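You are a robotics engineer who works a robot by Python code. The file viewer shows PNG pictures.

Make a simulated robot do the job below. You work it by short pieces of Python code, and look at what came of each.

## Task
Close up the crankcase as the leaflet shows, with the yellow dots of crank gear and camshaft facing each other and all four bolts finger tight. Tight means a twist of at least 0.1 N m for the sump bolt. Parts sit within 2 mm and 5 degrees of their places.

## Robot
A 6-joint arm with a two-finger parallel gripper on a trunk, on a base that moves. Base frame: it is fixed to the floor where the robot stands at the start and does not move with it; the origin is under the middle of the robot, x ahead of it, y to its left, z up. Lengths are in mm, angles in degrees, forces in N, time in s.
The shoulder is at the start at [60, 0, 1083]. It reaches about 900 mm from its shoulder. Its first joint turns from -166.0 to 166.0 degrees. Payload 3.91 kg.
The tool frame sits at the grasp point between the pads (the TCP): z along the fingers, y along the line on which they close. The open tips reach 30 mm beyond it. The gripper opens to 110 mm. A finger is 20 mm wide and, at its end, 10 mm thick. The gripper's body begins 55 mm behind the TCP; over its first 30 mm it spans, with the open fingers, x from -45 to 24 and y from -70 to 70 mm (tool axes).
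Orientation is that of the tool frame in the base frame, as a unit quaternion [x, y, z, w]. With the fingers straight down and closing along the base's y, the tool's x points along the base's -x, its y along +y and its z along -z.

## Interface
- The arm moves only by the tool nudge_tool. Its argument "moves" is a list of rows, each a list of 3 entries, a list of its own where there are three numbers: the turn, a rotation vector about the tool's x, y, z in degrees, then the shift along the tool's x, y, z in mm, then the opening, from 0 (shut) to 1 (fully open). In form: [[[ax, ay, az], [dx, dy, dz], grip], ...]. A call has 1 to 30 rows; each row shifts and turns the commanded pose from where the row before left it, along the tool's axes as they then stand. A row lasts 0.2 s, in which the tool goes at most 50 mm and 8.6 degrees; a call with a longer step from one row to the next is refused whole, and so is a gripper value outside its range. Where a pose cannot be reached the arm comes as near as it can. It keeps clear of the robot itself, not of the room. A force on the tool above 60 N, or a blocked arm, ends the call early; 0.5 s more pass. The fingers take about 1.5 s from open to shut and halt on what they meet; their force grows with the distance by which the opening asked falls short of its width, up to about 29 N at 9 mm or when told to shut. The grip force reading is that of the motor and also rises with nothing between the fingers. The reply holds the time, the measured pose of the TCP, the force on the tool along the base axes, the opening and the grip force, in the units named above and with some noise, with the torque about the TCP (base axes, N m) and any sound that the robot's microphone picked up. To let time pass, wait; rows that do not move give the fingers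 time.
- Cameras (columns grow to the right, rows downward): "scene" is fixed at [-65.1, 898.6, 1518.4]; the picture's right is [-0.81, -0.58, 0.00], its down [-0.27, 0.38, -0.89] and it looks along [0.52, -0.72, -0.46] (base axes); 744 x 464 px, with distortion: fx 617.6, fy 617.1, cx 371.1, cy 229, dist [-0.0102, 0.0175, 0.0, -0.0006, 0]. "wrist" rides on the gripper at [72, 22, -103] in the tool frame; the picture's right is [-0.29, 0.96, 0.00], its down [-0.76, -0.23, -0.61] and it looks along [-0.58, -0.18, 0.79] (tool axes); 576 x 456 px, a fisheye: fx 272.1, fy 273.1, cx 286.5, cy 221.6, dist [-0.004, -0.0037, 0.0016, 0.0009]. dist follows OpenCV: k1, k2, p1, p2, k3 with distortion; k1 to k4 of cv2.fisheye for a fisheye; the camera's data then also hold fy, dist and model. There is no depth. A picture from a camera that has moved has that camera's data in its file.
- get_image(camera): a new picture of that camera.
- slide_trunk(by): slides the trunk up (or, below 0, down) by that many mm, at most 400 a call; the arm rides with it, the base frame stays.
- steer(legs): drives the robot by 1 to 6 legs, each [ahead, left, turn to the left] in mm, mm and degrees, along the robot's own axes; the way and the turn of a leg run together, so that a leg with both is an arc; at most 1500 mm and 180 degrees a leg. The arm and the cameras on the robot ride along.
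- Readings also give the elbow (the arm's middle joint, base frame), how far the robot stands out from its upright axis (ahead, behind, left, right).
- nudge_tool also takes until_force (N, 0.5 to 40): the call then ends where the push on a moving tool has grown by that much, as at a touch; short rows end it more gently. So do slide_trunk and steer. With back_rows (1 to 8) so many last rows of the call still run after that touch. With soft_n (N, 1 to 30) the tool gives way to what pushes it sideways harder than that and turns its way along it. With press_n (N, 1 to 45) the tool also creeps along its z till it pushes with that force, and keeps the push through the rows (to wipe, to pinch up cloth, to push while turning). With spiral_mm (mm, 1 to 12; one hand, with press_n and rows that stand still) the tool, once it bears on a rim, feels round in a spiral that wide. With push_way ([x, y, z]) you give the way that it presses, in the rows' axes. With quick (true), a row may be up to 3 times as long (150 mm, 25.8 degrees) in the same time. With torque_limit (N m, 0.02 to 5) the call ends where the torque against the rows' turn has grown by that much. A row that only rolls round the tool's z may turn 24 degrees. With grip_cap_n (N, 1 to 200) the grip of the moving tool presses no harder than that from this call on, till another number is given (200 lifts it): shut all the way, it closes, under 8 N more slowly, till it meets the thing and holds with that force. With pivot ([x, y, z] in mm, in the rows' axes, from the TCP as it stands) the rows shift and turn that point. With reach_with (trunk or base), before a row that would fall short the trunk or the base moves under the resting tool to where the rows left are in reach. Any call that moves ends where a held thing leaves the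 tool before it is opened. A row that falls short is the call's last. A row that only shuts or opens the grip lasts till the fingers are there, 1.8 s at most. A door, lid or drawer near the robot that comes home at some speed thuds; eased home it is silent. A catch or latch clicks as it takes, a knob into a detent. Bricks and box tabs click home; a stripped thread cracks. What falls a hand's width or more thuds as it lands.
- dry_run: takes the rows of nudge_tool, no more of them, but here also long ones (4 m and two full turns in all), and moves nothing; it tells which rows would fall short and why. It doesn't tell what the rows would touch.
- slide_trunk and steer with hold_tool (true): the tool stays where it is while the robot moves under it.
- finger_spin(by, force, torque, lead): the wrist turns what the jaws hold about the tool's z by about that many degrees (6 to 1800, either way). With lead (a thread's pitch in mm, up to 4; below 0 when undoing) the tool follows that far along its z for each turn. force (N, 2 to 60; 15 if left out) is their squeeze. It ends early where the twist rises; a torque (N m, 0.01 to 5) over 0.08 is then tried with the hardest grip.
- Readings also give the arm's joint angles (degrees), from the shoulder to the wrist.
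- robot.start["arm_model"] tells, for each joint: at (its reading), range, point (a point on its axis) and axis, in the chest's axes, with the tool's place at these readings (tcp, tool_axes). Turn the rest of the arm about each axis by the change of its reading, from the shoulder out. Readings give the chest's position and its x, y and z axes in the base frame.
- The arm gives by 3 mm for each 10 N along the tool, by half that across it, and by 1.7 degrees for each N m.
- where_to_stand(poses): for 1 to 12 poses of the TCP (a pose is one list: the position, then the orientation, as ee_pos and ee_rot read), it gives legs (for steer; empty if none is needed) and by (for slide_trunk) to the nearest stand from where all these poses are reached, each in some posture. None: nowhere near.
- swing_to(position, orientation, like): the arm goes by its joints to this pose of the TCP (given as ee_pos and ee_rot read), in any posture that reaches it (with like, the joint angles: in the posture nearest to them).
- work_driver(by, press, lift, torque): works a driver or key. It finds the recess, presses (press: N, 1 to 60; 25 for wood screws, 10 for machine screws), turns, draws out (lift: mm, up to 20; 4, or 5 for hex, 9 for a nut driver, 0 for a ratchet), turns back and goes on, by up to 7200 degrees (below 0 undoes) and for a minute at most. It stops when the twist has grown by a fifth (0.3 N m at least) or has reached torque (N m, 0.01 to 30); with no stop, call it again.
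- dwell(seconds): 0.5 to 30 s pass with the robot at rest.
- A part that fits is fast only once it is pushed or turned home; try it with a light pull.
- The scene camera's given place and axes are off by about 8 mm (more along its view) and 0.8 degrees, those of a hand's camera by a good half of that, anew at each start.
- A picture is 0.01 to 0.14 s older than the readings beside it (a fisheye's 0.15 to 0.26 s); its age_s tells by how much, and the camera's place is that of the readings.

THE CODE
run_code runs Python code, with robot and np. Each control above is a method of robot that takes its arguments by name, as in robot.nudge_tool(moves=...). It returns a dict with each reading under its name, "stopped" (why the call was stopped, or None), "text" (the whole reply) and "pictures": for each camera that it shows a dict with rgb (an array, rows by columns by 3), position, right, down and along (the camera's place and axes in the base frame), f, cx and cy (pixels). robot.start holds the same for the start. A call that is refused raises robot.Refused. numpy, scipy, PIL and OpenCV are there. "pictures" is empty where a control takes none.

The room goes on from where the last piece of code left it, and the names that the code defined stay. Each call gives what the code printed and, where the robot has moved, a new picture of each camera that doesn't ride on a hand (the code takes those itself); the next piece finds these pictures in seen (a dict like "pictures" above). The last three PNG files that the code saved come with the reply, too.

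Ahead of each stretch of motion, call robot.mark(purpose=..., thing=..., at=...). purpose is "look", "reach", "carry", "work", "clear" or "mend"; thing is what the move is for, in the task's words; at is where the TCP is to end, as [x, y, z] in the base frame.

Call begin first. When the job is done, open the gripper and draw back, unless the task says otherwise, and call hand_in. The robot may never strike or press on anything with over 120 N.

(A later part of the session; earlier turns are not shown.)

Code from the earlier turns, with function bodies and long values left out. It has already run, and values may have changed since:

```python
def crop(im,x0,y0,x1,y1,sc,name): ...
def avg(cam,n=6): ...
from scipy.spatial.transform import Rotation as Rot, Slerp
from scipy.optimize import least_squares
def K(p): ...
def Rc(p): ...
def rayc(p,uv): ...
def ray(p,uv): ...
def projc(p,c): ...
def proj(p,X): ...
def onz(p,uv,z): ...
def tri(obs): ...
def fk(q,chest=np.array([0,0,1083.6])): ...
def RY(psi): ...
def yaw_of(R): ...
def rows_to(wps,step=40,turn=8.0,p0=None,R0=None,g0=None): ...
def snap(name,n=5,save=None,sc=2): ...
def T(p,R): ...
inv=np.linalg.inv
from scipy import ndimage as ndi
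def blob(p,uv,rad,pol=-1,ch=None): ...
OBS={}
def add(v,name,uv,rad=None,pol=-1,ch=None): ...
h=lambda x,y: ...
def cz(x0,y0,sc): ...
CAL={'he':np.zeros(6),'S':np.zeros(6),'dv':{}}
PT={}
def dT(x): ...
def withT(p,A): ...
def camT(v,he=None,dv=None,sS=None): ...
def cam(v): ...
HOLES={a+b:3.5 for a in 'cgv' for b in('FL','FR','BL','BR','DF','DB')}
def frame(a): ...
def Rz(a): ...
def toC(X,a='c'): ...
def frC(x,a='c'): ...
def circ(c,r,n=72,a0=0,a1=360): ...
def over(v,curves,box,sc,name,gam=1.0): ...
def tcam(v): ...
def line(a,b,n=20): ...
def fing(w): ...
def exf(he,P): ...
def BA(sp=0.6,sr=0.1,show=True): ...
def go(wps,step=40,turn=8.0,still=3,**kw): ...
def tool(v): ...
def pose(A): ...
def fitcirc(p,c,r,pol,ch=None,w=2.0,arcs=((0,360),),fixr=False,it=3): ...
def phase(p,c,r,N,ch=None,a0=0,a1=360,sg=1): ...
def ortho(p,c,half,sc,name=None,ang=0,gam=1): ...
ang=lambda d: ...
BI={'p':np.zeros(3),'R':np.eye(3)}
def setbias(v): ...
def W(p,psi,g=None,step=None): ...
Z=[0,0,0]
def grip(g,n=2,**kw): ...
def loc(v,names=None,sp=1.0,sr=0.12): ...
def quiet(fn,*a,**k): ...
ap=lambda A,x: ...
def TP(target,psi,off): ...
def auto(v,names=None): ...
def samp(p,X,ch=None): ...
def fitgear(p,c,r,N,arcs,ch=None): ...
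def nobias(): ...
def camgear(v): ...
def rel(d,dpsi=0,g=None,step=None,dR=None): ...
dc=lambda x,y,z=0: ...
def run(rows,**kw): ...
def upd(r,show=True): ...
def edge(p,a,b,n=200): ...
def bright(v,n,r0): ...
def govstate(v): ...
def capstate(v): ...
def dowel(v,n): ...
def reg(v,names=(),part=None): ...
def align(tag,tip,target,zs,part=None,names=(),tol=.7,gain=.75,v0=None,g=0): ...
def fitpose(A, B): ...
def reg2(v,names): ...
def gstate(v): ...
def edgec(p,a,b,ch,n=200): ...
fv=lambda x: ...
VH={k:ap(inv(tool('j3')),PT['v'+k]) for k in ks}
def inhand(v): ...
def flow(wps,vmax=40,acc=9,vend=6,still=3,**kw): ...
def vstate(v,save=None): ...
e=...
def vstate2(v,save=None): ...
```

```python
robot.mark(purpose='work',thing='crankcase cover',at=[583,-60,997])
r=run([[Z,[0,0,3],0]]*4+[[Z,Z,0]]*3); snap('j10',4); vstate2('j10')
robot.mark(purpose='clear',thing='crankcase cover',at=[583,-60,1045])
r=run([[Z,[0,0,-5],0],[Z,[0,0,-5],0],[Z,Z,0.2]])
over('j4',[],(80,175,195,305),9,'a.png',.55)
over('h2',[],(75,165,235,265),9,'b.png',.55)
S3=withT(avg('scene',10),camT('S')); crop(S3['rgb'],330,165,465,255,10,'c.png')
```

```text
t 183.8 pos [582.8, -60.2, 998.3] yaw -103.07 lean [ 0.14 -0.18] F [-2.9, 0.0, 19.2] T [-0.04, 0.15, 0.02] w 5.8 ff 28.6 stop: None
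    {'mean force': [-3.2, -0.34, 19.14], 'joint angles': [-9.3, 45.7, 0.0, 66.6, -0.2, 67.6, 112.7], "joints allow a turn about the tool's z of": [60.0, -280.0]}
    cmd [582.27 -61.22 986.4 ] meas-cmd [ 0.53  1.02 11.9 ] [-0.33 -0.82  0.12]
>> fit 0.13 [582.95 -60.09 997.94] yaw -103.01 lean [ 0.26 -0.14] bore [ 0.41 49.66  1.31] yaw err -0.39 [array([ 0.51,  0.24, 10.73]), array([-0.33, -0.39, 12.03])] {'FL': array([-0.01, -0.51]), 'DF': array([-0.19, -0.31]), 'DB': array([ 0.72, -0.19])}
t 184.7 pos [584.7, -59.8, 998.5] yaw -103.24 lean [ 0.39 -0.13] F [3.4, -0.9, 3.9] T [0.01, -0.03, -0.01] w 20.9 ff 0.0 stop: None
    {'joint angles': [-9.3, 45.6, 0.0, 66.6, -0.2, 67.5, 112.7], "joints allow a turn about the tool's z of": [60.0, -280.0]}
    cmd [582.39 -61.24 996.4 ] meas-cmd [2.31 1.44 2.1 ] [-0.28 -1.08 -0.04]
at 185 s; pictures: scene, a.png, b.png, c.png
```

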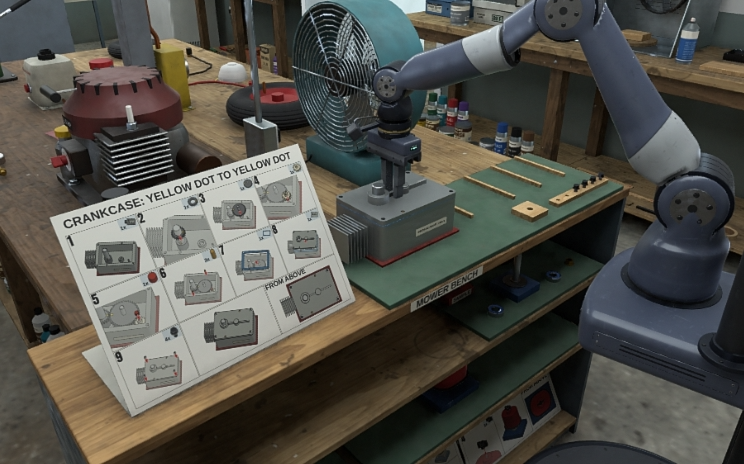

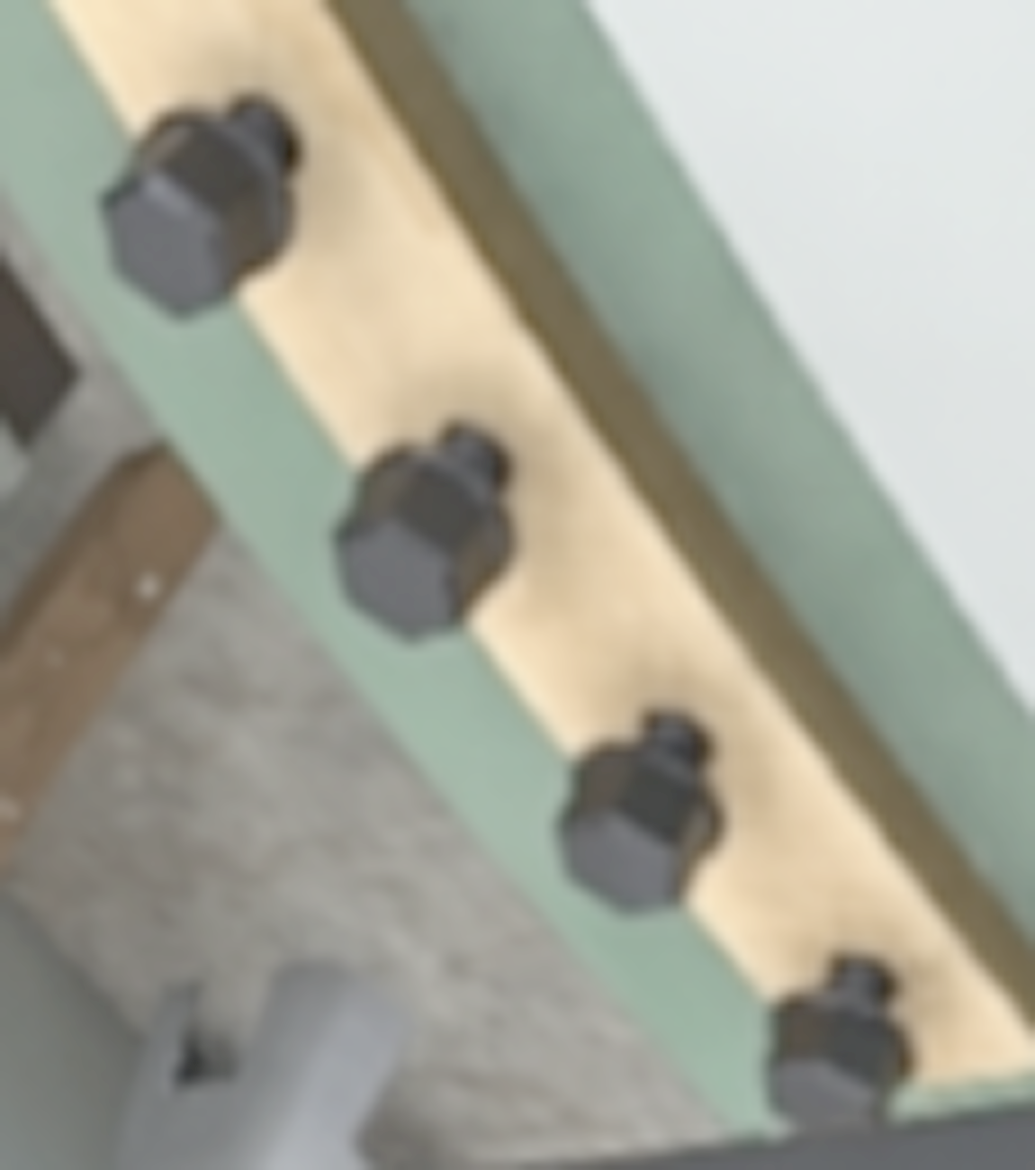

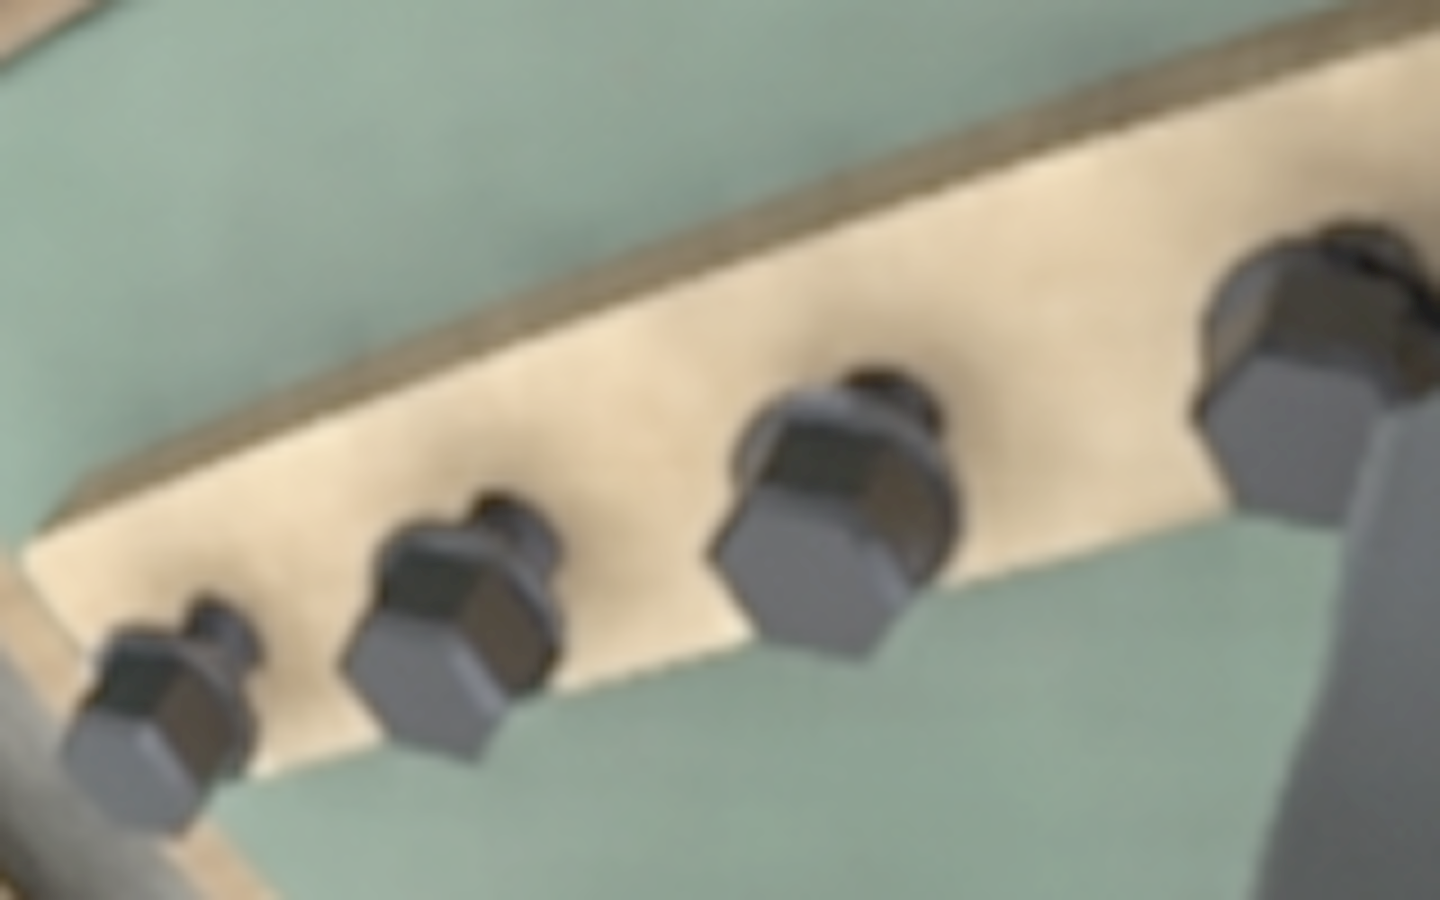

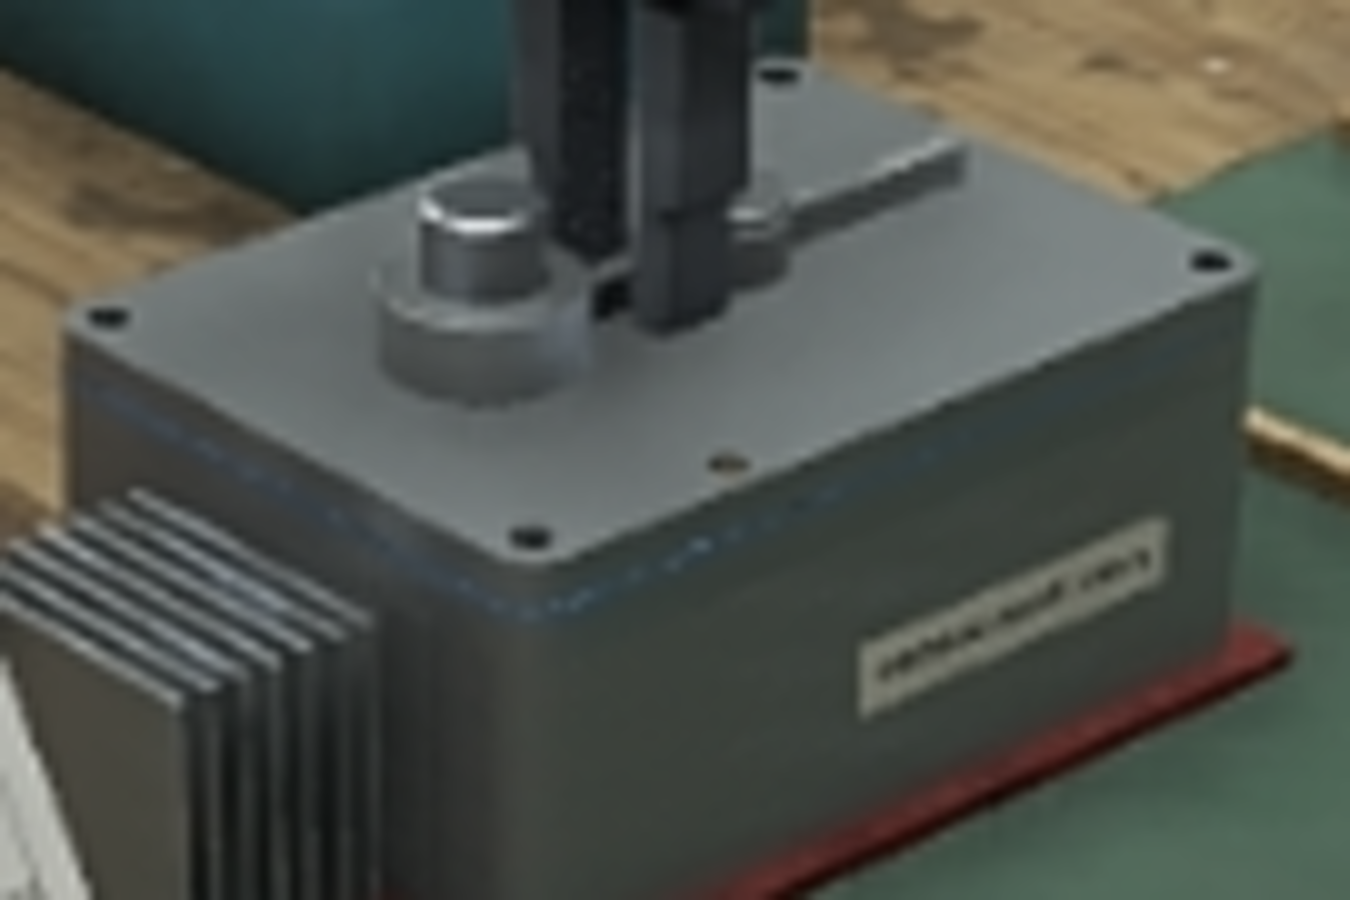

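```python
q=cz(330,165,10)
for k,uv in dict(FL=q(529,537),FR=q(1209,260),BL=q(106,316),BR=q(778,75)).items():
    zs=np.arange(5,18,.05); e=np.linalg.norm(proj(S3,PT['c'+k]+zs[:,None]*[0,0,1])-uv,axis=1); print(k,zs[e.argmin()].round(2),e.min().round(2))
def hexp(c,af,a): t=np.radians(a+30+60*np.arange(7)); return np.array(c,float)+af/np.sqrt(3)*np.c_[np.cos(t),np.sin(t),0*t]
from scipy.spatial import ConvexHull
def sdf(pts,G):
    eq=ConvexHull(pts).equations; return (G@eq[:,:2].T+eq[:,2]).max(1)
def boltparts(c,a,D,zb):
    af,hh,rf,hf,rs=D; c=np.array(c,float); dn=np.array([0,0,-1.])
    return [np.r_[hexp(c,af,a),hexp(c+dn*hh,af,a)],np.r_[circ(c+dn*hh,rf,25),circ(c+dn*(hh+hf),rf,25)],np.r_[circ(c+dn*hh,rs,19),circ([c[0],c[1],zb],rs,19)]]
def boltres(p,c0,c,a,D,zb=879.3):
    u=np.vstack([proj(p,x) for x in boltparts(c0,0,(13,8,8,2,4),zb)]); x0,y0=(u.min(0)-4).astype(int); x1,y1=(u.max(0)+5).astype(int)
    xx,yy=np.meshgrid(np.arange(x0,x1),np.arange(y0,y1)); G=np.c_[xx.ravel(),yy.ravel()].astype(float)
    im=p['rgb'][y0:y1,x0:x1].astype(float); g=im[...,1]; lo=np.quantile(g,.2); hi=ndi.maximum_filter(g,3); hi=np.maximum(hi,lo+45)
    m=np.clip((hi-g)/(hi-lo),0,1).ravel()
    d=np.min([sdf(proj(p,x),G) for x in boltparts(c,a,D,zb)],0); return 1/(1+np.exp(np.clip(d/.4,-30,30)))-m
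u_=(PT['dw2']-PT['dw1']); B0=[PT['dw2']+u_*(i+1)+[0,0,10] for i in range(4)]
vs={0:('g3','j1','j2'),1:('g3','h1','h2','j1','j2'),2:('g3','h1','h2','j1','j2'),3:('f1','h1','h2','j1')}
cams={v:cam(v) for v in('g3','h1','h2','j1','j2','f1')}
def F(x): return np.concatenate([boltres(cams[v],B0[i],[x[6+3*i],x[7+3*i],x[5]],x[8+3*i],x[:5]) for i in range(4) for v in vs[i]])
best=None
for a0 in(-13,17):
    x0=np.r_[13,8,8,2,4,901,np.ravel([[b_[0],b_[1],a0] for b_ in B0])]; o=least_squares(F,x0,loss='soft_l1',f_scale=.3,diff_step=None,max_nfev=40)
    print(o.cost,o.x); best=o if best is None or o.cost<best.cost else best
x=best.x; BD=x[:5]; BT=[np.r_[x[6+3*i:8+3*i],x[5]] for i in range(4)]; BAN=x[8::3]
over('h2',[np.vstack(boltparts(BT[i],BAN[i],BD,879.3)) for i in range(4)],(75,165,235,265),9,'b.png',.55);
```

```text
FL 11.25 0.3
FR 10.8 0.13
BL 11.65 0.23
BR 11.05 0.45
219.3004558042599 [  12.63    7.31    8.25    1.85    4.35  896.88  340.8  -486.05   16.17  332.33 -521.15   14.2   323.96 -556.04  -43.49  315.5  -590.99  -41.53]
219.29936072346115 [  12.64    7.31    8.25    1.84    4.35  896.87  340.8  -486.05   16.19  332.33 -521.15   14.22  323.96 -556.04   16.65  315.5  -590.99   18.51]
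at 185 s; pictures: b.png
```

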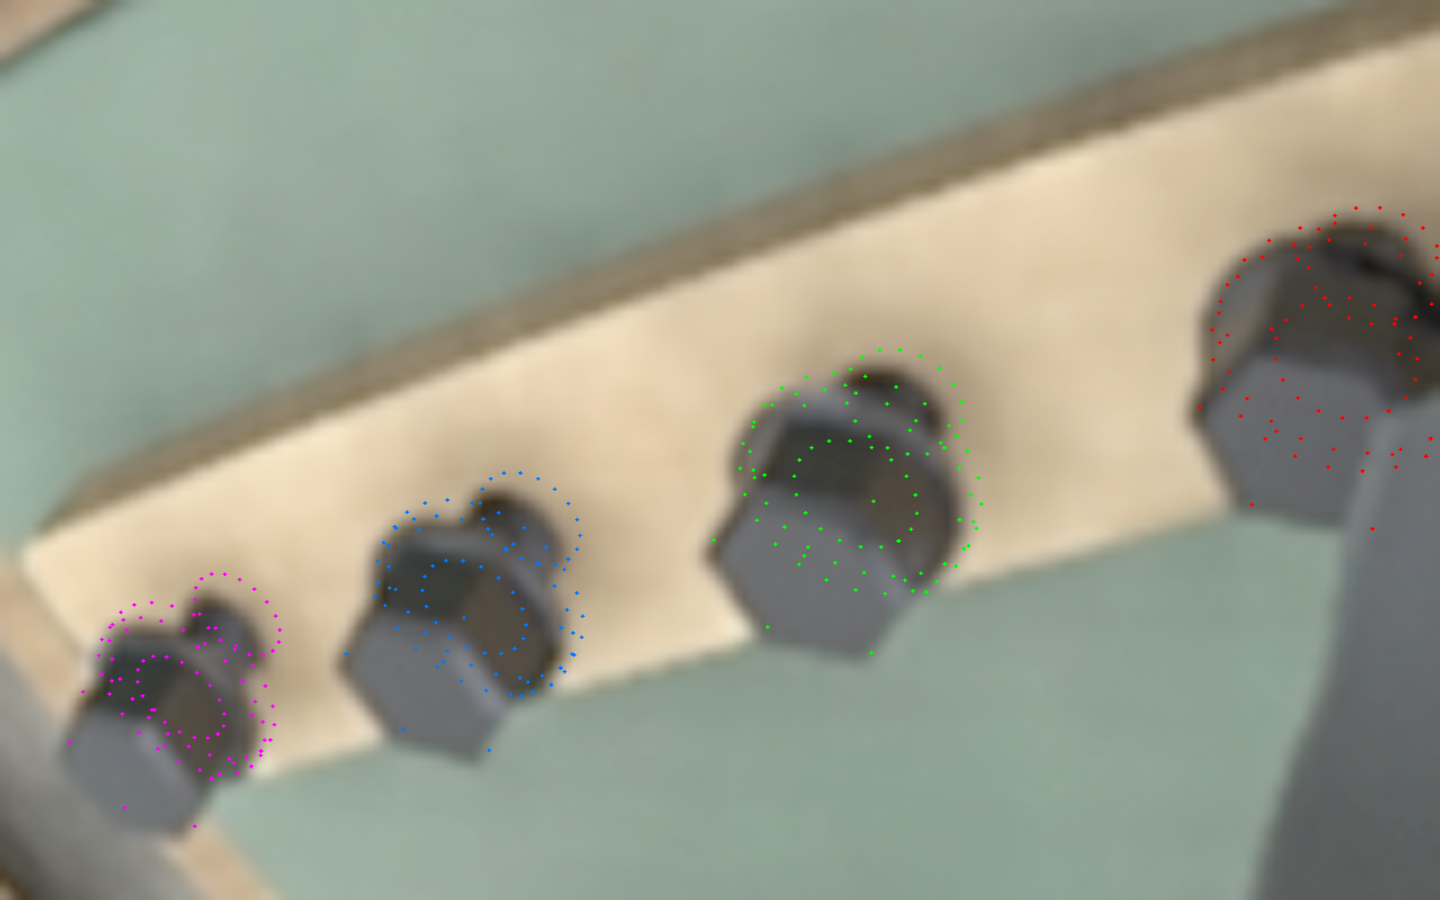

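```python
Sc=cam('S')
X,e=tri([(cam('g6'),h(896,59)),(Sc,(355.3,301)),(cam('c4'),h(908,305)),(cam('c1'),h(899,340))]); print('leaflet front right foot',toC(X),e)
X2=onz(cam('g6'),h(917,390),X[2]); print('rear right foot',toC(X2))
n_=np.cross(X2-X,[0,0,1]); d_=ray(Sc,(298,143.8))[0]; t_=((X-Sc['position'])@n_)/(d_@n_); print('top right',toC(Sc['position']+t_*d_))
X,e=tri([(cam('c4'),h(155,335)),(cam('j5'),h(962,332)),(Sc,(366,166))]); print('fan base corner',toC(X),e)
X,e=tri([(cam('j5'),h(1148,437)),(Sc,(328,79))]); print('fan hub',toC(X),e)
print(toC(onz(Sc,[(305,160),(365,187),(410,168)],865)))
```

```text
leaflet front right foot [-122.8   215.29  -93.07] [array([-0.17,  0.27]), array([-0.83, -0.37]), array([ 0.5 , -0.68]), array([-0.35, -0.79])]
rear right foot [ 66.05 220.75 -93.07]
top right [ 20.85 219.44 168.56]
fan base corner [176.57 -76.51 -14.72] [array([ 1.48, 14.28]), array([-1.71, 10.2 ]), array([1.79, 4.14])]
fan hub [-206.79  276.11  330.87] [array([-1172.74,   -54.73]), array([26.65,  5.47])]
[[ 479.84 -109.36  -90.15]
 [ 234.36 -116.73  -90.15]
 [ 247.02 -286.35  -90.15]]
at 185 s; pictures: none, as the robot has not moved
```

```python
for k in('FL','FR','BL','BR'):
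    PT['k'+k]=PT['c'+k]+[0,0,11.2]; HOLES['k'+k]=4.25; HOLES.pop('c'+k)
for k in('DF','DB'): PT['k'+k]=PT['c'+k]+[0,0,11.2]; HOLES['k'+k]=3.9
PT['r2']=PT['r1']+np.r_[(BT[3]-PT['r1'])[:2]/5,0]; HOLES['r1']=4.33; HOLES['r2']=4.33
for i in range(4): PT['r%d'%(i+3)]=np.r_[BT[i][:2],PT['r1'][2]]
psi=-13.2; BI['p']=np.array([3.5,-.5,0]); BI['R']=Rot.from_rotvec(np.radians([-.3,-.55,.15])).as_matrix()
Pb=BT[0]+[0,.35,25]; robot.mark(purpose='reach',thing='first bolt',at=Pb.tolist())
r=flow([rel([0,0,20],0,.22),rel([0,0,50],0,.22),W([520,-180,1050],-70,.22),W(Pb+[10,20,55],psi,.22),W(Pb+[0,0,16],psi,.22)],vmax=42,acc=10)
def boltfit(v,c0,a0,zb=879.3,p=None):
    p=cam(v) if p is None else p
    o=least_squares(lambda x:boltres(p,c0,[x[0],x[1],c0[2]],x[2],BD,zb),[c0[0],c0[1],a0],loss='soft_l1',f_scale=.3); return np.r_[o.x[:2],c0[2]],o.x[2]
snap('k1',6,'a.png'); reg('k1'); c_,a_=boltfit('k1',BT[0],16.8); print(c_,a_,ap(inv(tool('k1')),c_))
```

```text
t 189.8 pos [340.7, -484.5, 938.0] yaw -13.21 lean [-0.24 -0.09] F [0.1, -0.4, 0.1] T [0.02, 0.01, 0.02] w 24.1 ff 0.1 stop: None
    {'mean force': [0.17, 0.0, -0.05], 'joint angles': [49.3, 39.2, 0.0, 91.1, -0.3, 49.7, -35.8], "joints allow a turn about the tool's z of": [200.0, -130.0]}
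    cmd [ 337.3  -485.2   937.87] meas-cmd [3.4  0.7  0.13] [-0.39 -0.31  0.14]
k1 ['r1 r4.28 d[0. 0.]', 'r2 r4.28 d[-0. -0.]']
dv [-1.07  0.44  1.01 -0.03 -0.05 -0.01] rms 0.02
>> [ 341.17 -485.6   937.53] yaw -13.20 lean [-0.36 -0.13]
[ 340.51 -486.01  896.87] 18.176534703369107 [ 0.31 -0.4  40.66]
at 190 s; pictures: scene, a.png
```

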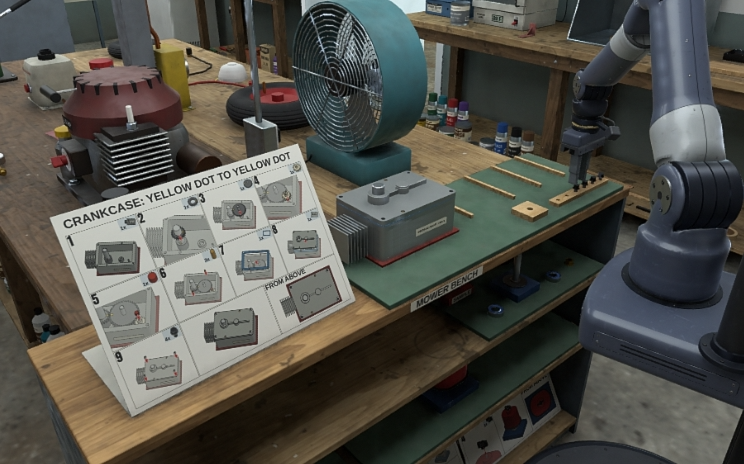

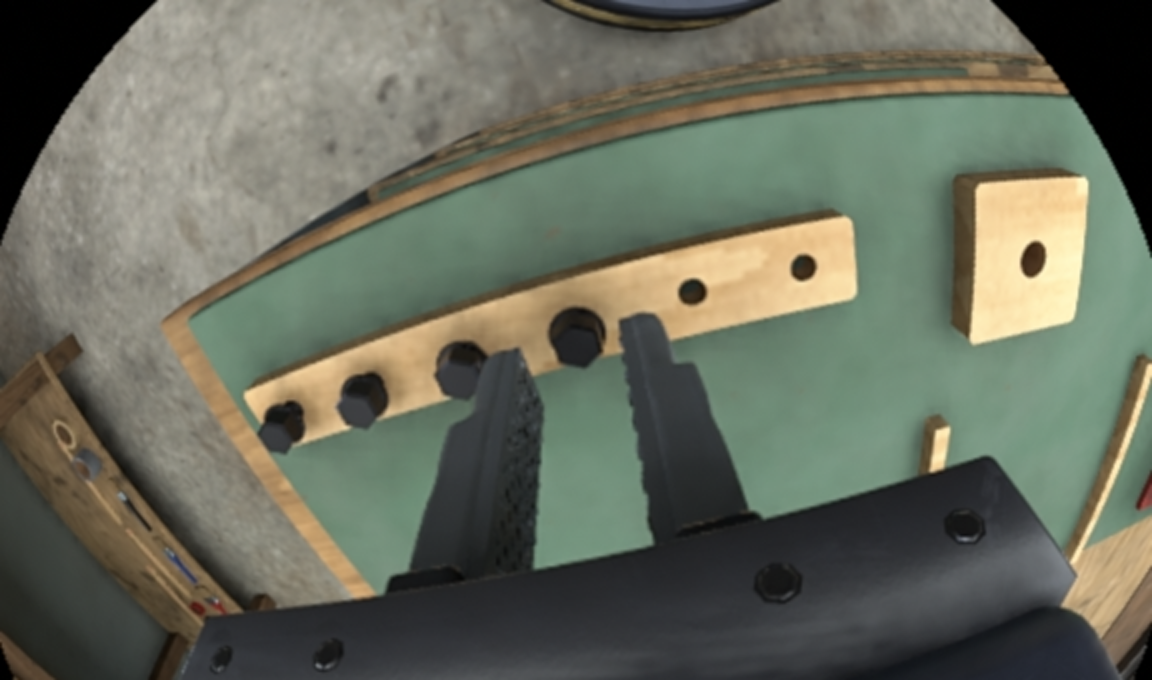

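```python
def level(v,k=.7):
    z=np.degrees(tool(v)[:2,2]); return [-z[1]*k,z[0]*k,0]
def grasp_bolt(i,v,tag):
    want=np.array([0,-.35,25.4]); c_=BT[i]
    for n in range(3):
        o=ap(inv(tool(v)),c_)-want; print('>> off',o)
        if n and abs(o[0])<.9 and abs(o[1])<1.0 and abs(o[2])<.9: break
        d=tool(v)[:3,:3]@(o*[.75,.75,1 if n==0 else .75])
        r=go([rel(d,0,.22,8,dR=level(v) if n==0 else None)]); v=tag+str(n); snap(v,4); quiet(reg,v); print([b for a,b in OBS if a==v],pose(tool(v)))
    o=ap(inv(tool(v)),c_)-want; assert abs(o[0])<1.5 and abs(o[1])<1.6 and abs(o[2])<1.3,o
    r=run([[Z,Z,0.0]]*3); v=tag+'g'; snap(v,6); quiet(reg,v); o=ap(inv(tool(v)),c_); print('>> held',o)
    assert 10.5<r['gripper_width']<13
    return o
BT[0][:2]=[340.65,-486.03]
o=grasp_bolt(0,'k1','k2')
over(tcam('k2g'),[np.vstack(boltparts([o[0],-.35,-o[2]],30,BD,-o[2]-27))*[1,1,-1]],(260,140,320,215),14,'a.png',.5);
```

```text
>> off [ 0.17 -0.04 15.26]
t 190.9 pos [339.3, -485.7, 922.5] yaw -13.21 lean [0.14 0.21] F [-0.6, 0.3, 1.2] T [0.02, 0.02, -0.02] w 24.1 ff 0.1 stop: None
    {'mean force': [0.12, -0.17, 0.22], 'joint angles': [49.7, 41.0, 0.0, 91.6, 0.4, 47.5, -36.6], "joints allow a turn about the tool's z of": [210.0, -130.0]}
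    cmd [ 337.07 -485.24  922.62] meas-cmd [ 2.23 -0.46 -0.12] [-0.18 -0.44  0.14]
['r1', 'r2'] [ 340.26 -485.14  920.98] yaw -13.23 lean [0.17 0.22]
>> off [-0.54 -0.53 -1.29]
t 191.8 pos [339.6, -486.3, 923.4] yaw -13.21 lean [0.14 0.21] F [-0.3, -0.6, 0.7] T [0.02, 0.03, -0.03] w 24.1 ff 0.0 stop: None
    {'mean force': [-0.08, -0.28, -0.42], 'joint angles': [49.7, 41.0, 0.0, 91.4, 0.4, 47.7, -36.6], "joints allow a turn about the tool's z of": [210.0, -130.0]}
    cmd [ 337.37 -485.72  923.59] meas-cmd [ 2.23 -0.58 -0.19] [-0.18 -0.44  0.14]
['r1', 'r2'] [ 341.   -485.8   922.52] yaw -13.12 lean [0.08 0.3 ]
>> off [ 0.29 -0.09  0.24]
t 193.0 pos [340.2, -485.8, 923.8] yaw -13.21 lean [0.03 0.23] F [-0.3, 0.2, 0.1] T [-0.04, -0.01, -0.01] w 11.7 ff 29.3 stop: None
    {'mean force': [0.2, -0.04, -0.06], 'joint angles': [49.7, 40.9, 0.0, 91.4, 0.4, 47.8, -36.6], "joints allow a turn about the tool's z of": [210.0, -130.0]}
    cmd [ 337.37 -485.72  923.59] meas-cmd [ 2.83 -0.08  0.21] [-0.17 -0.32  0.14]
>> held [ 0.07 -0.58 26.27]
at 193 s; pictures: scene, a.png
```

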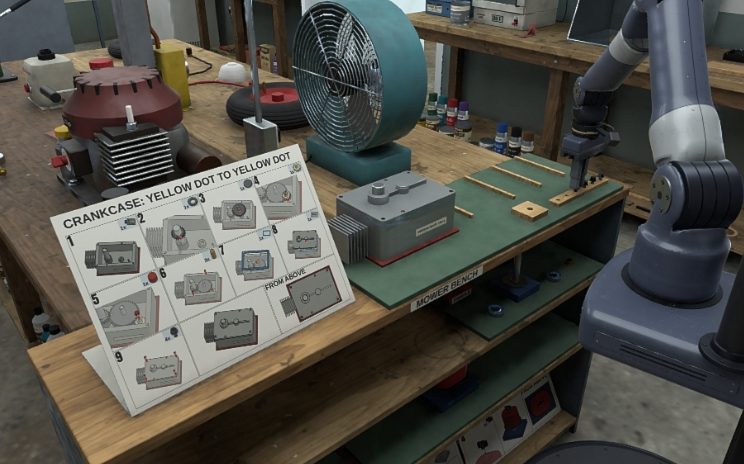

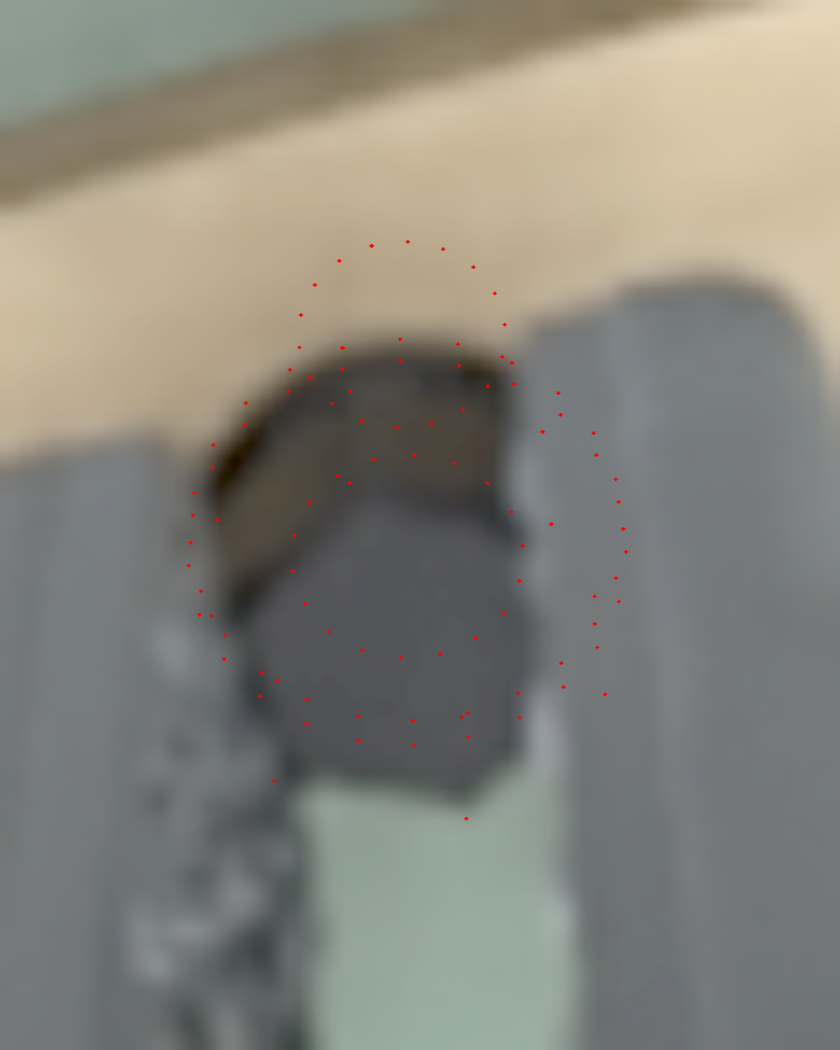

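```python
BL_=27.0
def carry_bolt(o,k,psi,via,tag,bias):
    tip=np.array([o[0]+.1,-.35,o[2]+BL_]); H_=PT['k'+k]; BI['p']=np.array(bias,float); BI['R']=Rot.from_rotvec(np.radians([-.3,-.5,.15])).as_matrix()
    P=TP(H_+[0,0,10],psi,tip); robot.mark(purpose='carry',thing='bolt',at=(P-[0,0,21]).tolist())
    r=flow([rel([0,0,9],0,0),rel([0,0,24],0,0)]+[W(p_,a_,0) for p_,a_ in via]+[W(P+[-5,-12,14],psi,0),W(P,psi,0)],vmax=42,acc=9)
    snap(tag,8,'b.png'); kreg(tag,'k'+k); print('>> err',ap(tool(tag),tip)-H_)
    over(tcam(tag),[np.vstack(boltparts([tip[0],-.35,-o[2]],30,np.r_[BD[:4],3.8],-tip[2]))*[1,1,-1],circ(ap(inv(tool(tag)),H_),4.25,20)],(260,135,320,210),13,'a.png',.6)
    return tip
def kreg(v,part=None):
    quiet(reg,v); quiet(reg2,v,['ktop'])
    if part: quiet(reg,v,(),part)
    print('>>',pose(tool(v)),[(n,np.round(proj(cam(v),PT[n])[0]-uv,1).tolist()) for (a,n),uv in OBS.items() if a==v])
tip=carry_bolt(o,'FR',-12.7,[([365,-430,1005],-13),([440,-270,1045],-12.7)],'k3',[2.2,.5,0])
```

```text
t 197.3 pos [496.4, -144.8, 1029.2] yaw -12.63 lean [ 0.11 -0.01] F [0.5, -0.2, 0.4] T [0.0, 0.05, 0.0] w 11.7 ff 29.2 stop: None
    {'mean force': [-0.11, -0.16, -0.36], 'joint angles': [-0.3, 30.3, 0.0, 86.4, 0.0, 63.2, 13.2], "joints allow a turn about the tool's z of": [160.0, -180.0]}
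    cmd [ 494.91 -146.27 1029.68] meas-cmd [ 1.49  1.47 -0.48] [-0.31 -0.61  0.22]
>> [ 496.5  -144.39 1029.43] yaw -12.41 lean [ 0.67 -0.39] [('kFL', [-0.3, -0.2]), ('kFR', [0.1, -0.1]), ('kDF', [-0.2, -0.0]), ('ktop', [0.7, 1.1])]
>> err [0.01 1.02 9.76]
at 197 s; pictures: scene, b.png, a.png
```

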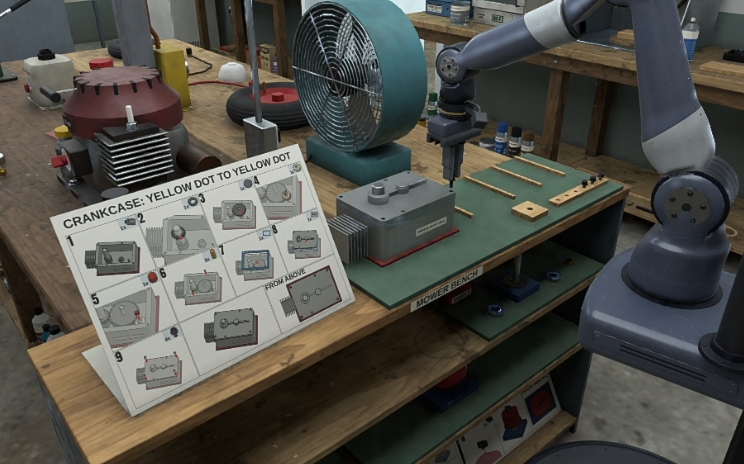

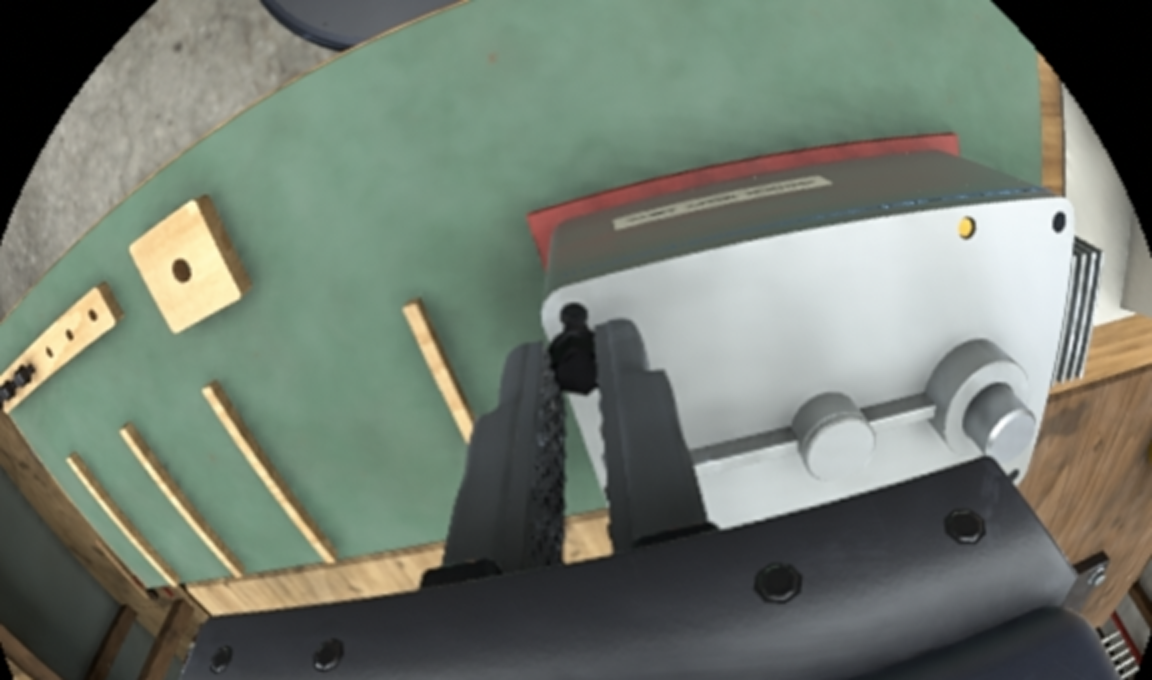

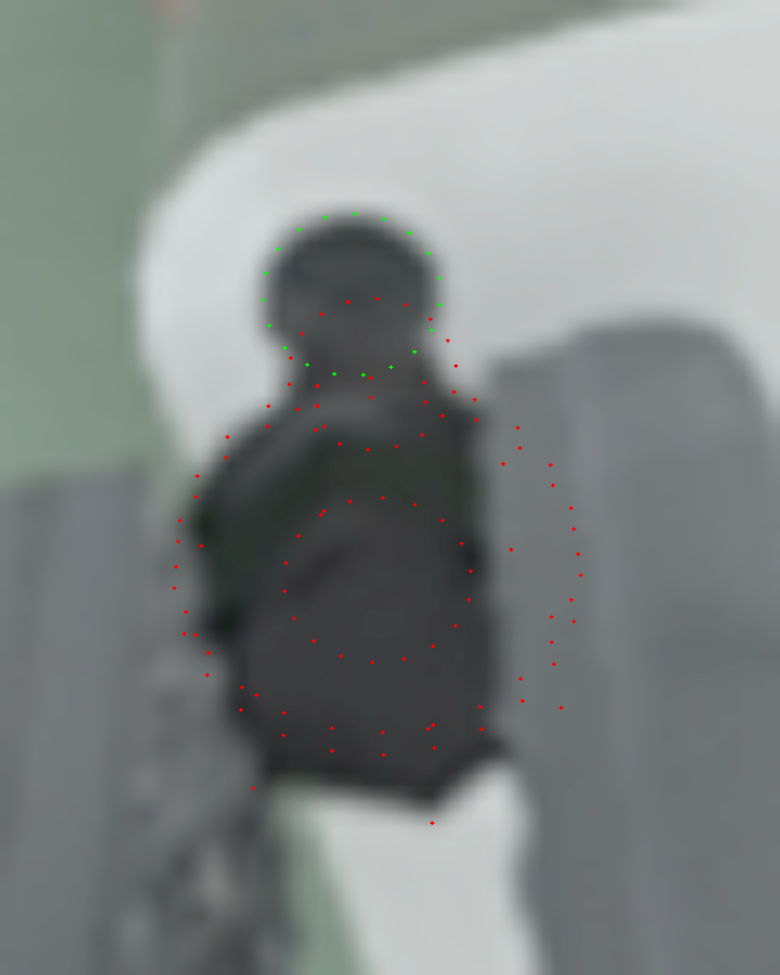

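```python
def kreg(v,part=None):
    OBS.pop((v,'ktop'),None); CAL['dv'].pop(v,None)
    quiet(reg,v,(),part)
    if part: quiet(reg,v,(),part)
    print('>>',pose(tool(v)),[(n,np.round(proj(cam(v),PT[n])[0]-uv,1).tolist()) for (a,n),uv in OBS.items() if a==v])
def insert_bolt(tip,k,v,tag):
    H_=PT['k'+k]; e=ap(tool(v),tip)-H_
    for i,z in enumerate((4,2.5,2)):
        if i and np.hypot(*e[:2])<.8: break
        r=go([rel([-e[0]*.7,-e[1]*.7,z-e[2]],0,0,4)]); v=tag+str(i); snap(v,4); kreg(v,'k'+k); e=ap(tool(v),tip)-H_; print('>> err',e)
    assert np.hypot(*e[:2])<1.1
    r=go([rel([-e[0]*.5,-e[1]*.5,-1.5],0,0,2),rel([-e[0]*.5,-e[1]*.5,-e[2]-19],0,0,1.8)],until_force=4)
    snap(tag+'i',5); kreg(tag+'i'); e=ap(tool(tag+'i'),tip)-H_; print('>> in',e); return e
kreg('k3','kFR'); tip=np.array([.3,-.45,53.2]); print(ap(tool('k3'),tip)-PT['kFR'])
e=insert_bolt(tip,'FR','k3','k4')
over(tcam('k4i'),[circ(ap(inv(tool('k4i')),PT['kFR']),4.25,20)],(250,135,330,215),12,'a.png',.6);
```

```text
>> [ 497.29 -144.67 1028.76] yaw -12.39 lean [ 0.07 -0.14] [('kFL', [-0.1, -0.2]), ('kFR', [0.0, 0.0]), ('kDF', [0.1, 0.1])]
[0.1  0.9  9.15]
t 198.4 pos [495.1, -145.0, 1023.5] yaw -12.63 lean [ 0.11 -0.01] F [0.5, 0.0, -1.0] T [0.03, -0.01, -0.04] w 11.7 ff 28.8 stop: None
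    {'mean force': [0.13, -0.25, -0.39], 'joint angles': [-0.2, 30.7, 0.0, 86.9, 0.0, 62.3, 13.0], "joints allow a turn about the tool's z of": [160.0, -180.0]}
    cmd [ 494.84 -146.9  1024.54] meas-cmd [ 0.26  1.9  -1.04] [-0.31 -0.61  0.22]
>> [ 496.41 -145.66 1023.45] yaw -12.37 lean [ 0.06 -0.18] [('kFL', [-0.1, -0.1]), ('kDF', [0.1, 0.1]), ('kFR', [0.0, 0.1])]
>> err [-0.78 -0.13  3.84]
t 201.2 pos [495.6, -145.5, 1007.7] yaw -12.63 lean [ 0.11 -0.01] F [0.3, 0.6, -1.3] T [0.04, 0.0, 0.04] w 11.7 ff 29.3 stop: stopped in row 12: the force on the tool changed by as much as was asked; the commanded pose now lies on the row's line, as far along as the tool got
    {'joint angles': [-0.1, 32.1, 0.0, 87.9, 0.0, 59.9, 12.9], "joints allow a turn about the tool's z of": [160.0, -180.0]}
    cmd [ 495.23 -146.84 1007.7 ] meas-cmd [0.37 1.34 0.  ] [-0.31 -0.61  0.22]
>> [ 496.86 -145.78 1007.3 ] yaw -12.52 lean [ 0.04 -0.09] [('kFL', [-0.1, -0.2]), ('kDF', [0.0, 0.2])]
>> in [ -0.35  -0.16 -12.31]
at 201 s; pictures: scene, a.png
```

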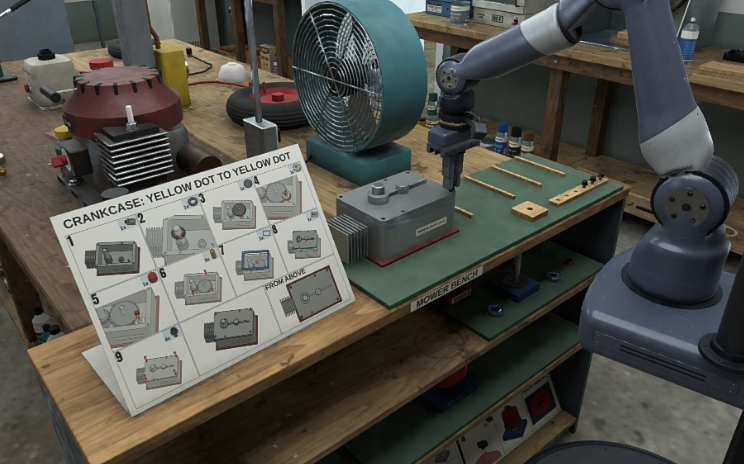

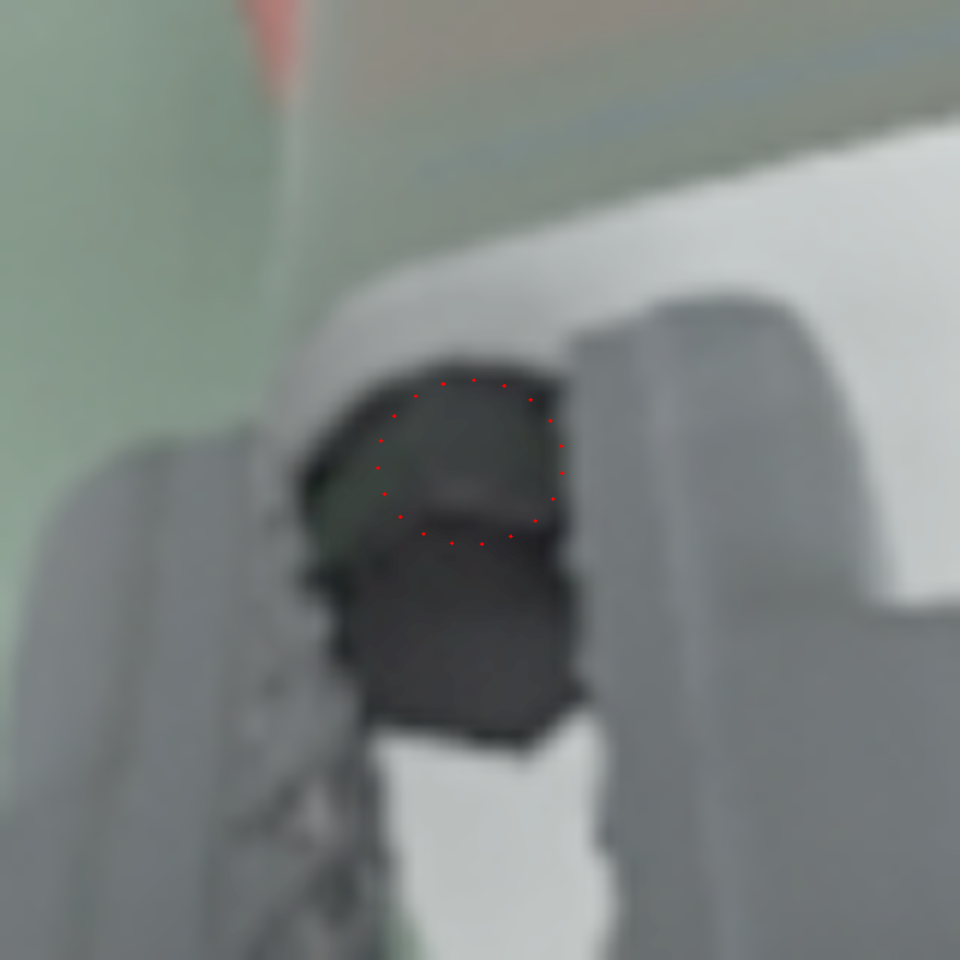

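```python
robot.mark(purpose='work',thing='first bolt',at=(PT['kFR']+[0,0,35]).tolist())
r=run([[Z,[0,0,1.2],0],[Z,Z,0]])
r=upd(robot.finger_spin(by=720,force=15,torque=0.18,lead=1.25)); print(r['text'])
r=upd(robot.dwell(seconds=0.5))
snap('k5',6); kreg('k5')
def boltz(v,k,z0,save=None):
    p=cam(v); H_=PT['k'+k]; c0=H_+[0,0,z0]; best=None
    for a0 in(0,20,40):
        o=least_squares(lambda x:boltres(p,c0,H_+[0,0,x[0]],x[1],np.r_[BD[:4],3.5],H_[2]),[z0,a0],loss='soft_l1',f_scale=.2); best=o if best is None or o.cost<best.cost else best
    z,a=best.x; print('>> bolt',k,'top %.2f over cover, flats at %.1f'%(z,a%60),'tool-hole',tool(v)[:3,3]-H_)
    if save:
        u=proj(p,c0)[0].astype(int); over(v,[np.vstack(boltparts(H_+[0,0,z],a,BD,H_[2])[:2])],(max(0,u[0]-35),max(0,u[1]-40),u[0]+35,u[1]+30),13,save,.55)
    return z,a
boltz('k5','FR',12.3,'a.png')
```

```text
t 201.7 pos [495.6, -145.5, 1007.7] yaw -12.63 lean [ 0.11 -0.01] F [-0.6, 0.9, 1.1] T [-0.01, -0.08, 0.03] w 11.7 ff 28.7 stop: None
    {'joint angles': [-0.1, 32.1, 0.0, 87.8, 0.0, 59.9, 12.9], "joints allow a turn about the tool's z of": [160.0, -180.0]}
    cmd [ 495.22 -146.83 1006.5 ] meas-cmd [0.38 1.33 1.2 ] [-0.31 -0.61  0.22]
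t 231.0 pos [495.1, -145.4, 1005.9] yaw -13.55 lean [-0.38 -0.3 ] F [0.7, -0.6, -0.7] T [0.0, -0.03, -0.02] w 20.2 ff 0.1 stop: None
    {'mean force': [-0.08, 0.32, -0.42], 'joint angles': [-0.2, 32.6, 0.0, 87.7, -0.2, 60.0, 14.0], 'fingers rolled': 720.0, 'strokes': 6}
t: 231.0
ee_pos: [495.1, -145.4, 1005.9]
ee_rot: [0.118, 0.993, -0.003, -0.003]
wrist_force: [0.7, -0.6, -0.7]
mean force: [-0.08, 0.32, -0.42]
torque: [0.0, -0.03, -0.02]
gripper_width: 20.2
finger_force: 0.1
joint angles: [-0.2, 32.6, 0.0, 87.7, -0.2, 60.0, 14.0]
elbow: [223.2, -145.4, 1407.3]
trunk travel left (down, up): [-523.0, 67.0]
robot x, y, heading: [-7.5, -149.5, 0.1]
stands out: [553.0, 296.0, 296.0, 296.0]
chest position: [-9.0, -148.7, 1081.7]
chest axes: [[1.0, 0.0026, -0.0007], [-0.0026, 1.0, -0.0004], [0.0007, 0.0004, 1.0]]
fingers rolled: 720.0
strokes: 6
t 231.5 pos [495.0, -145.4, 1005.8] yaw -13.55 lean [-0.38 -0.3 ] F [0.2, 0.5, 0.1] T [0.01, 0.01, 0.02] w 20.2 ff 0.1 stop: None
    {'mean force': [0.29, 0.21, -0.13], 'joint angles': [-0.2, 32.6, 0.0, 87.7, -0.2, 60.0, 14.0]}
>> [ 496.66 -145.96 1004.55] yaw -13.33 lean [-0.44 -0.29] [('kFL', [-0.1, -0.1]), ('kDF', [0.1, 0.1])]
>> bolt FR top 12.04 over cover, flats at 17.0 tool-hole [-0.2   0.11 38.14]
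at 232 s; pictures: scene, a.png
```

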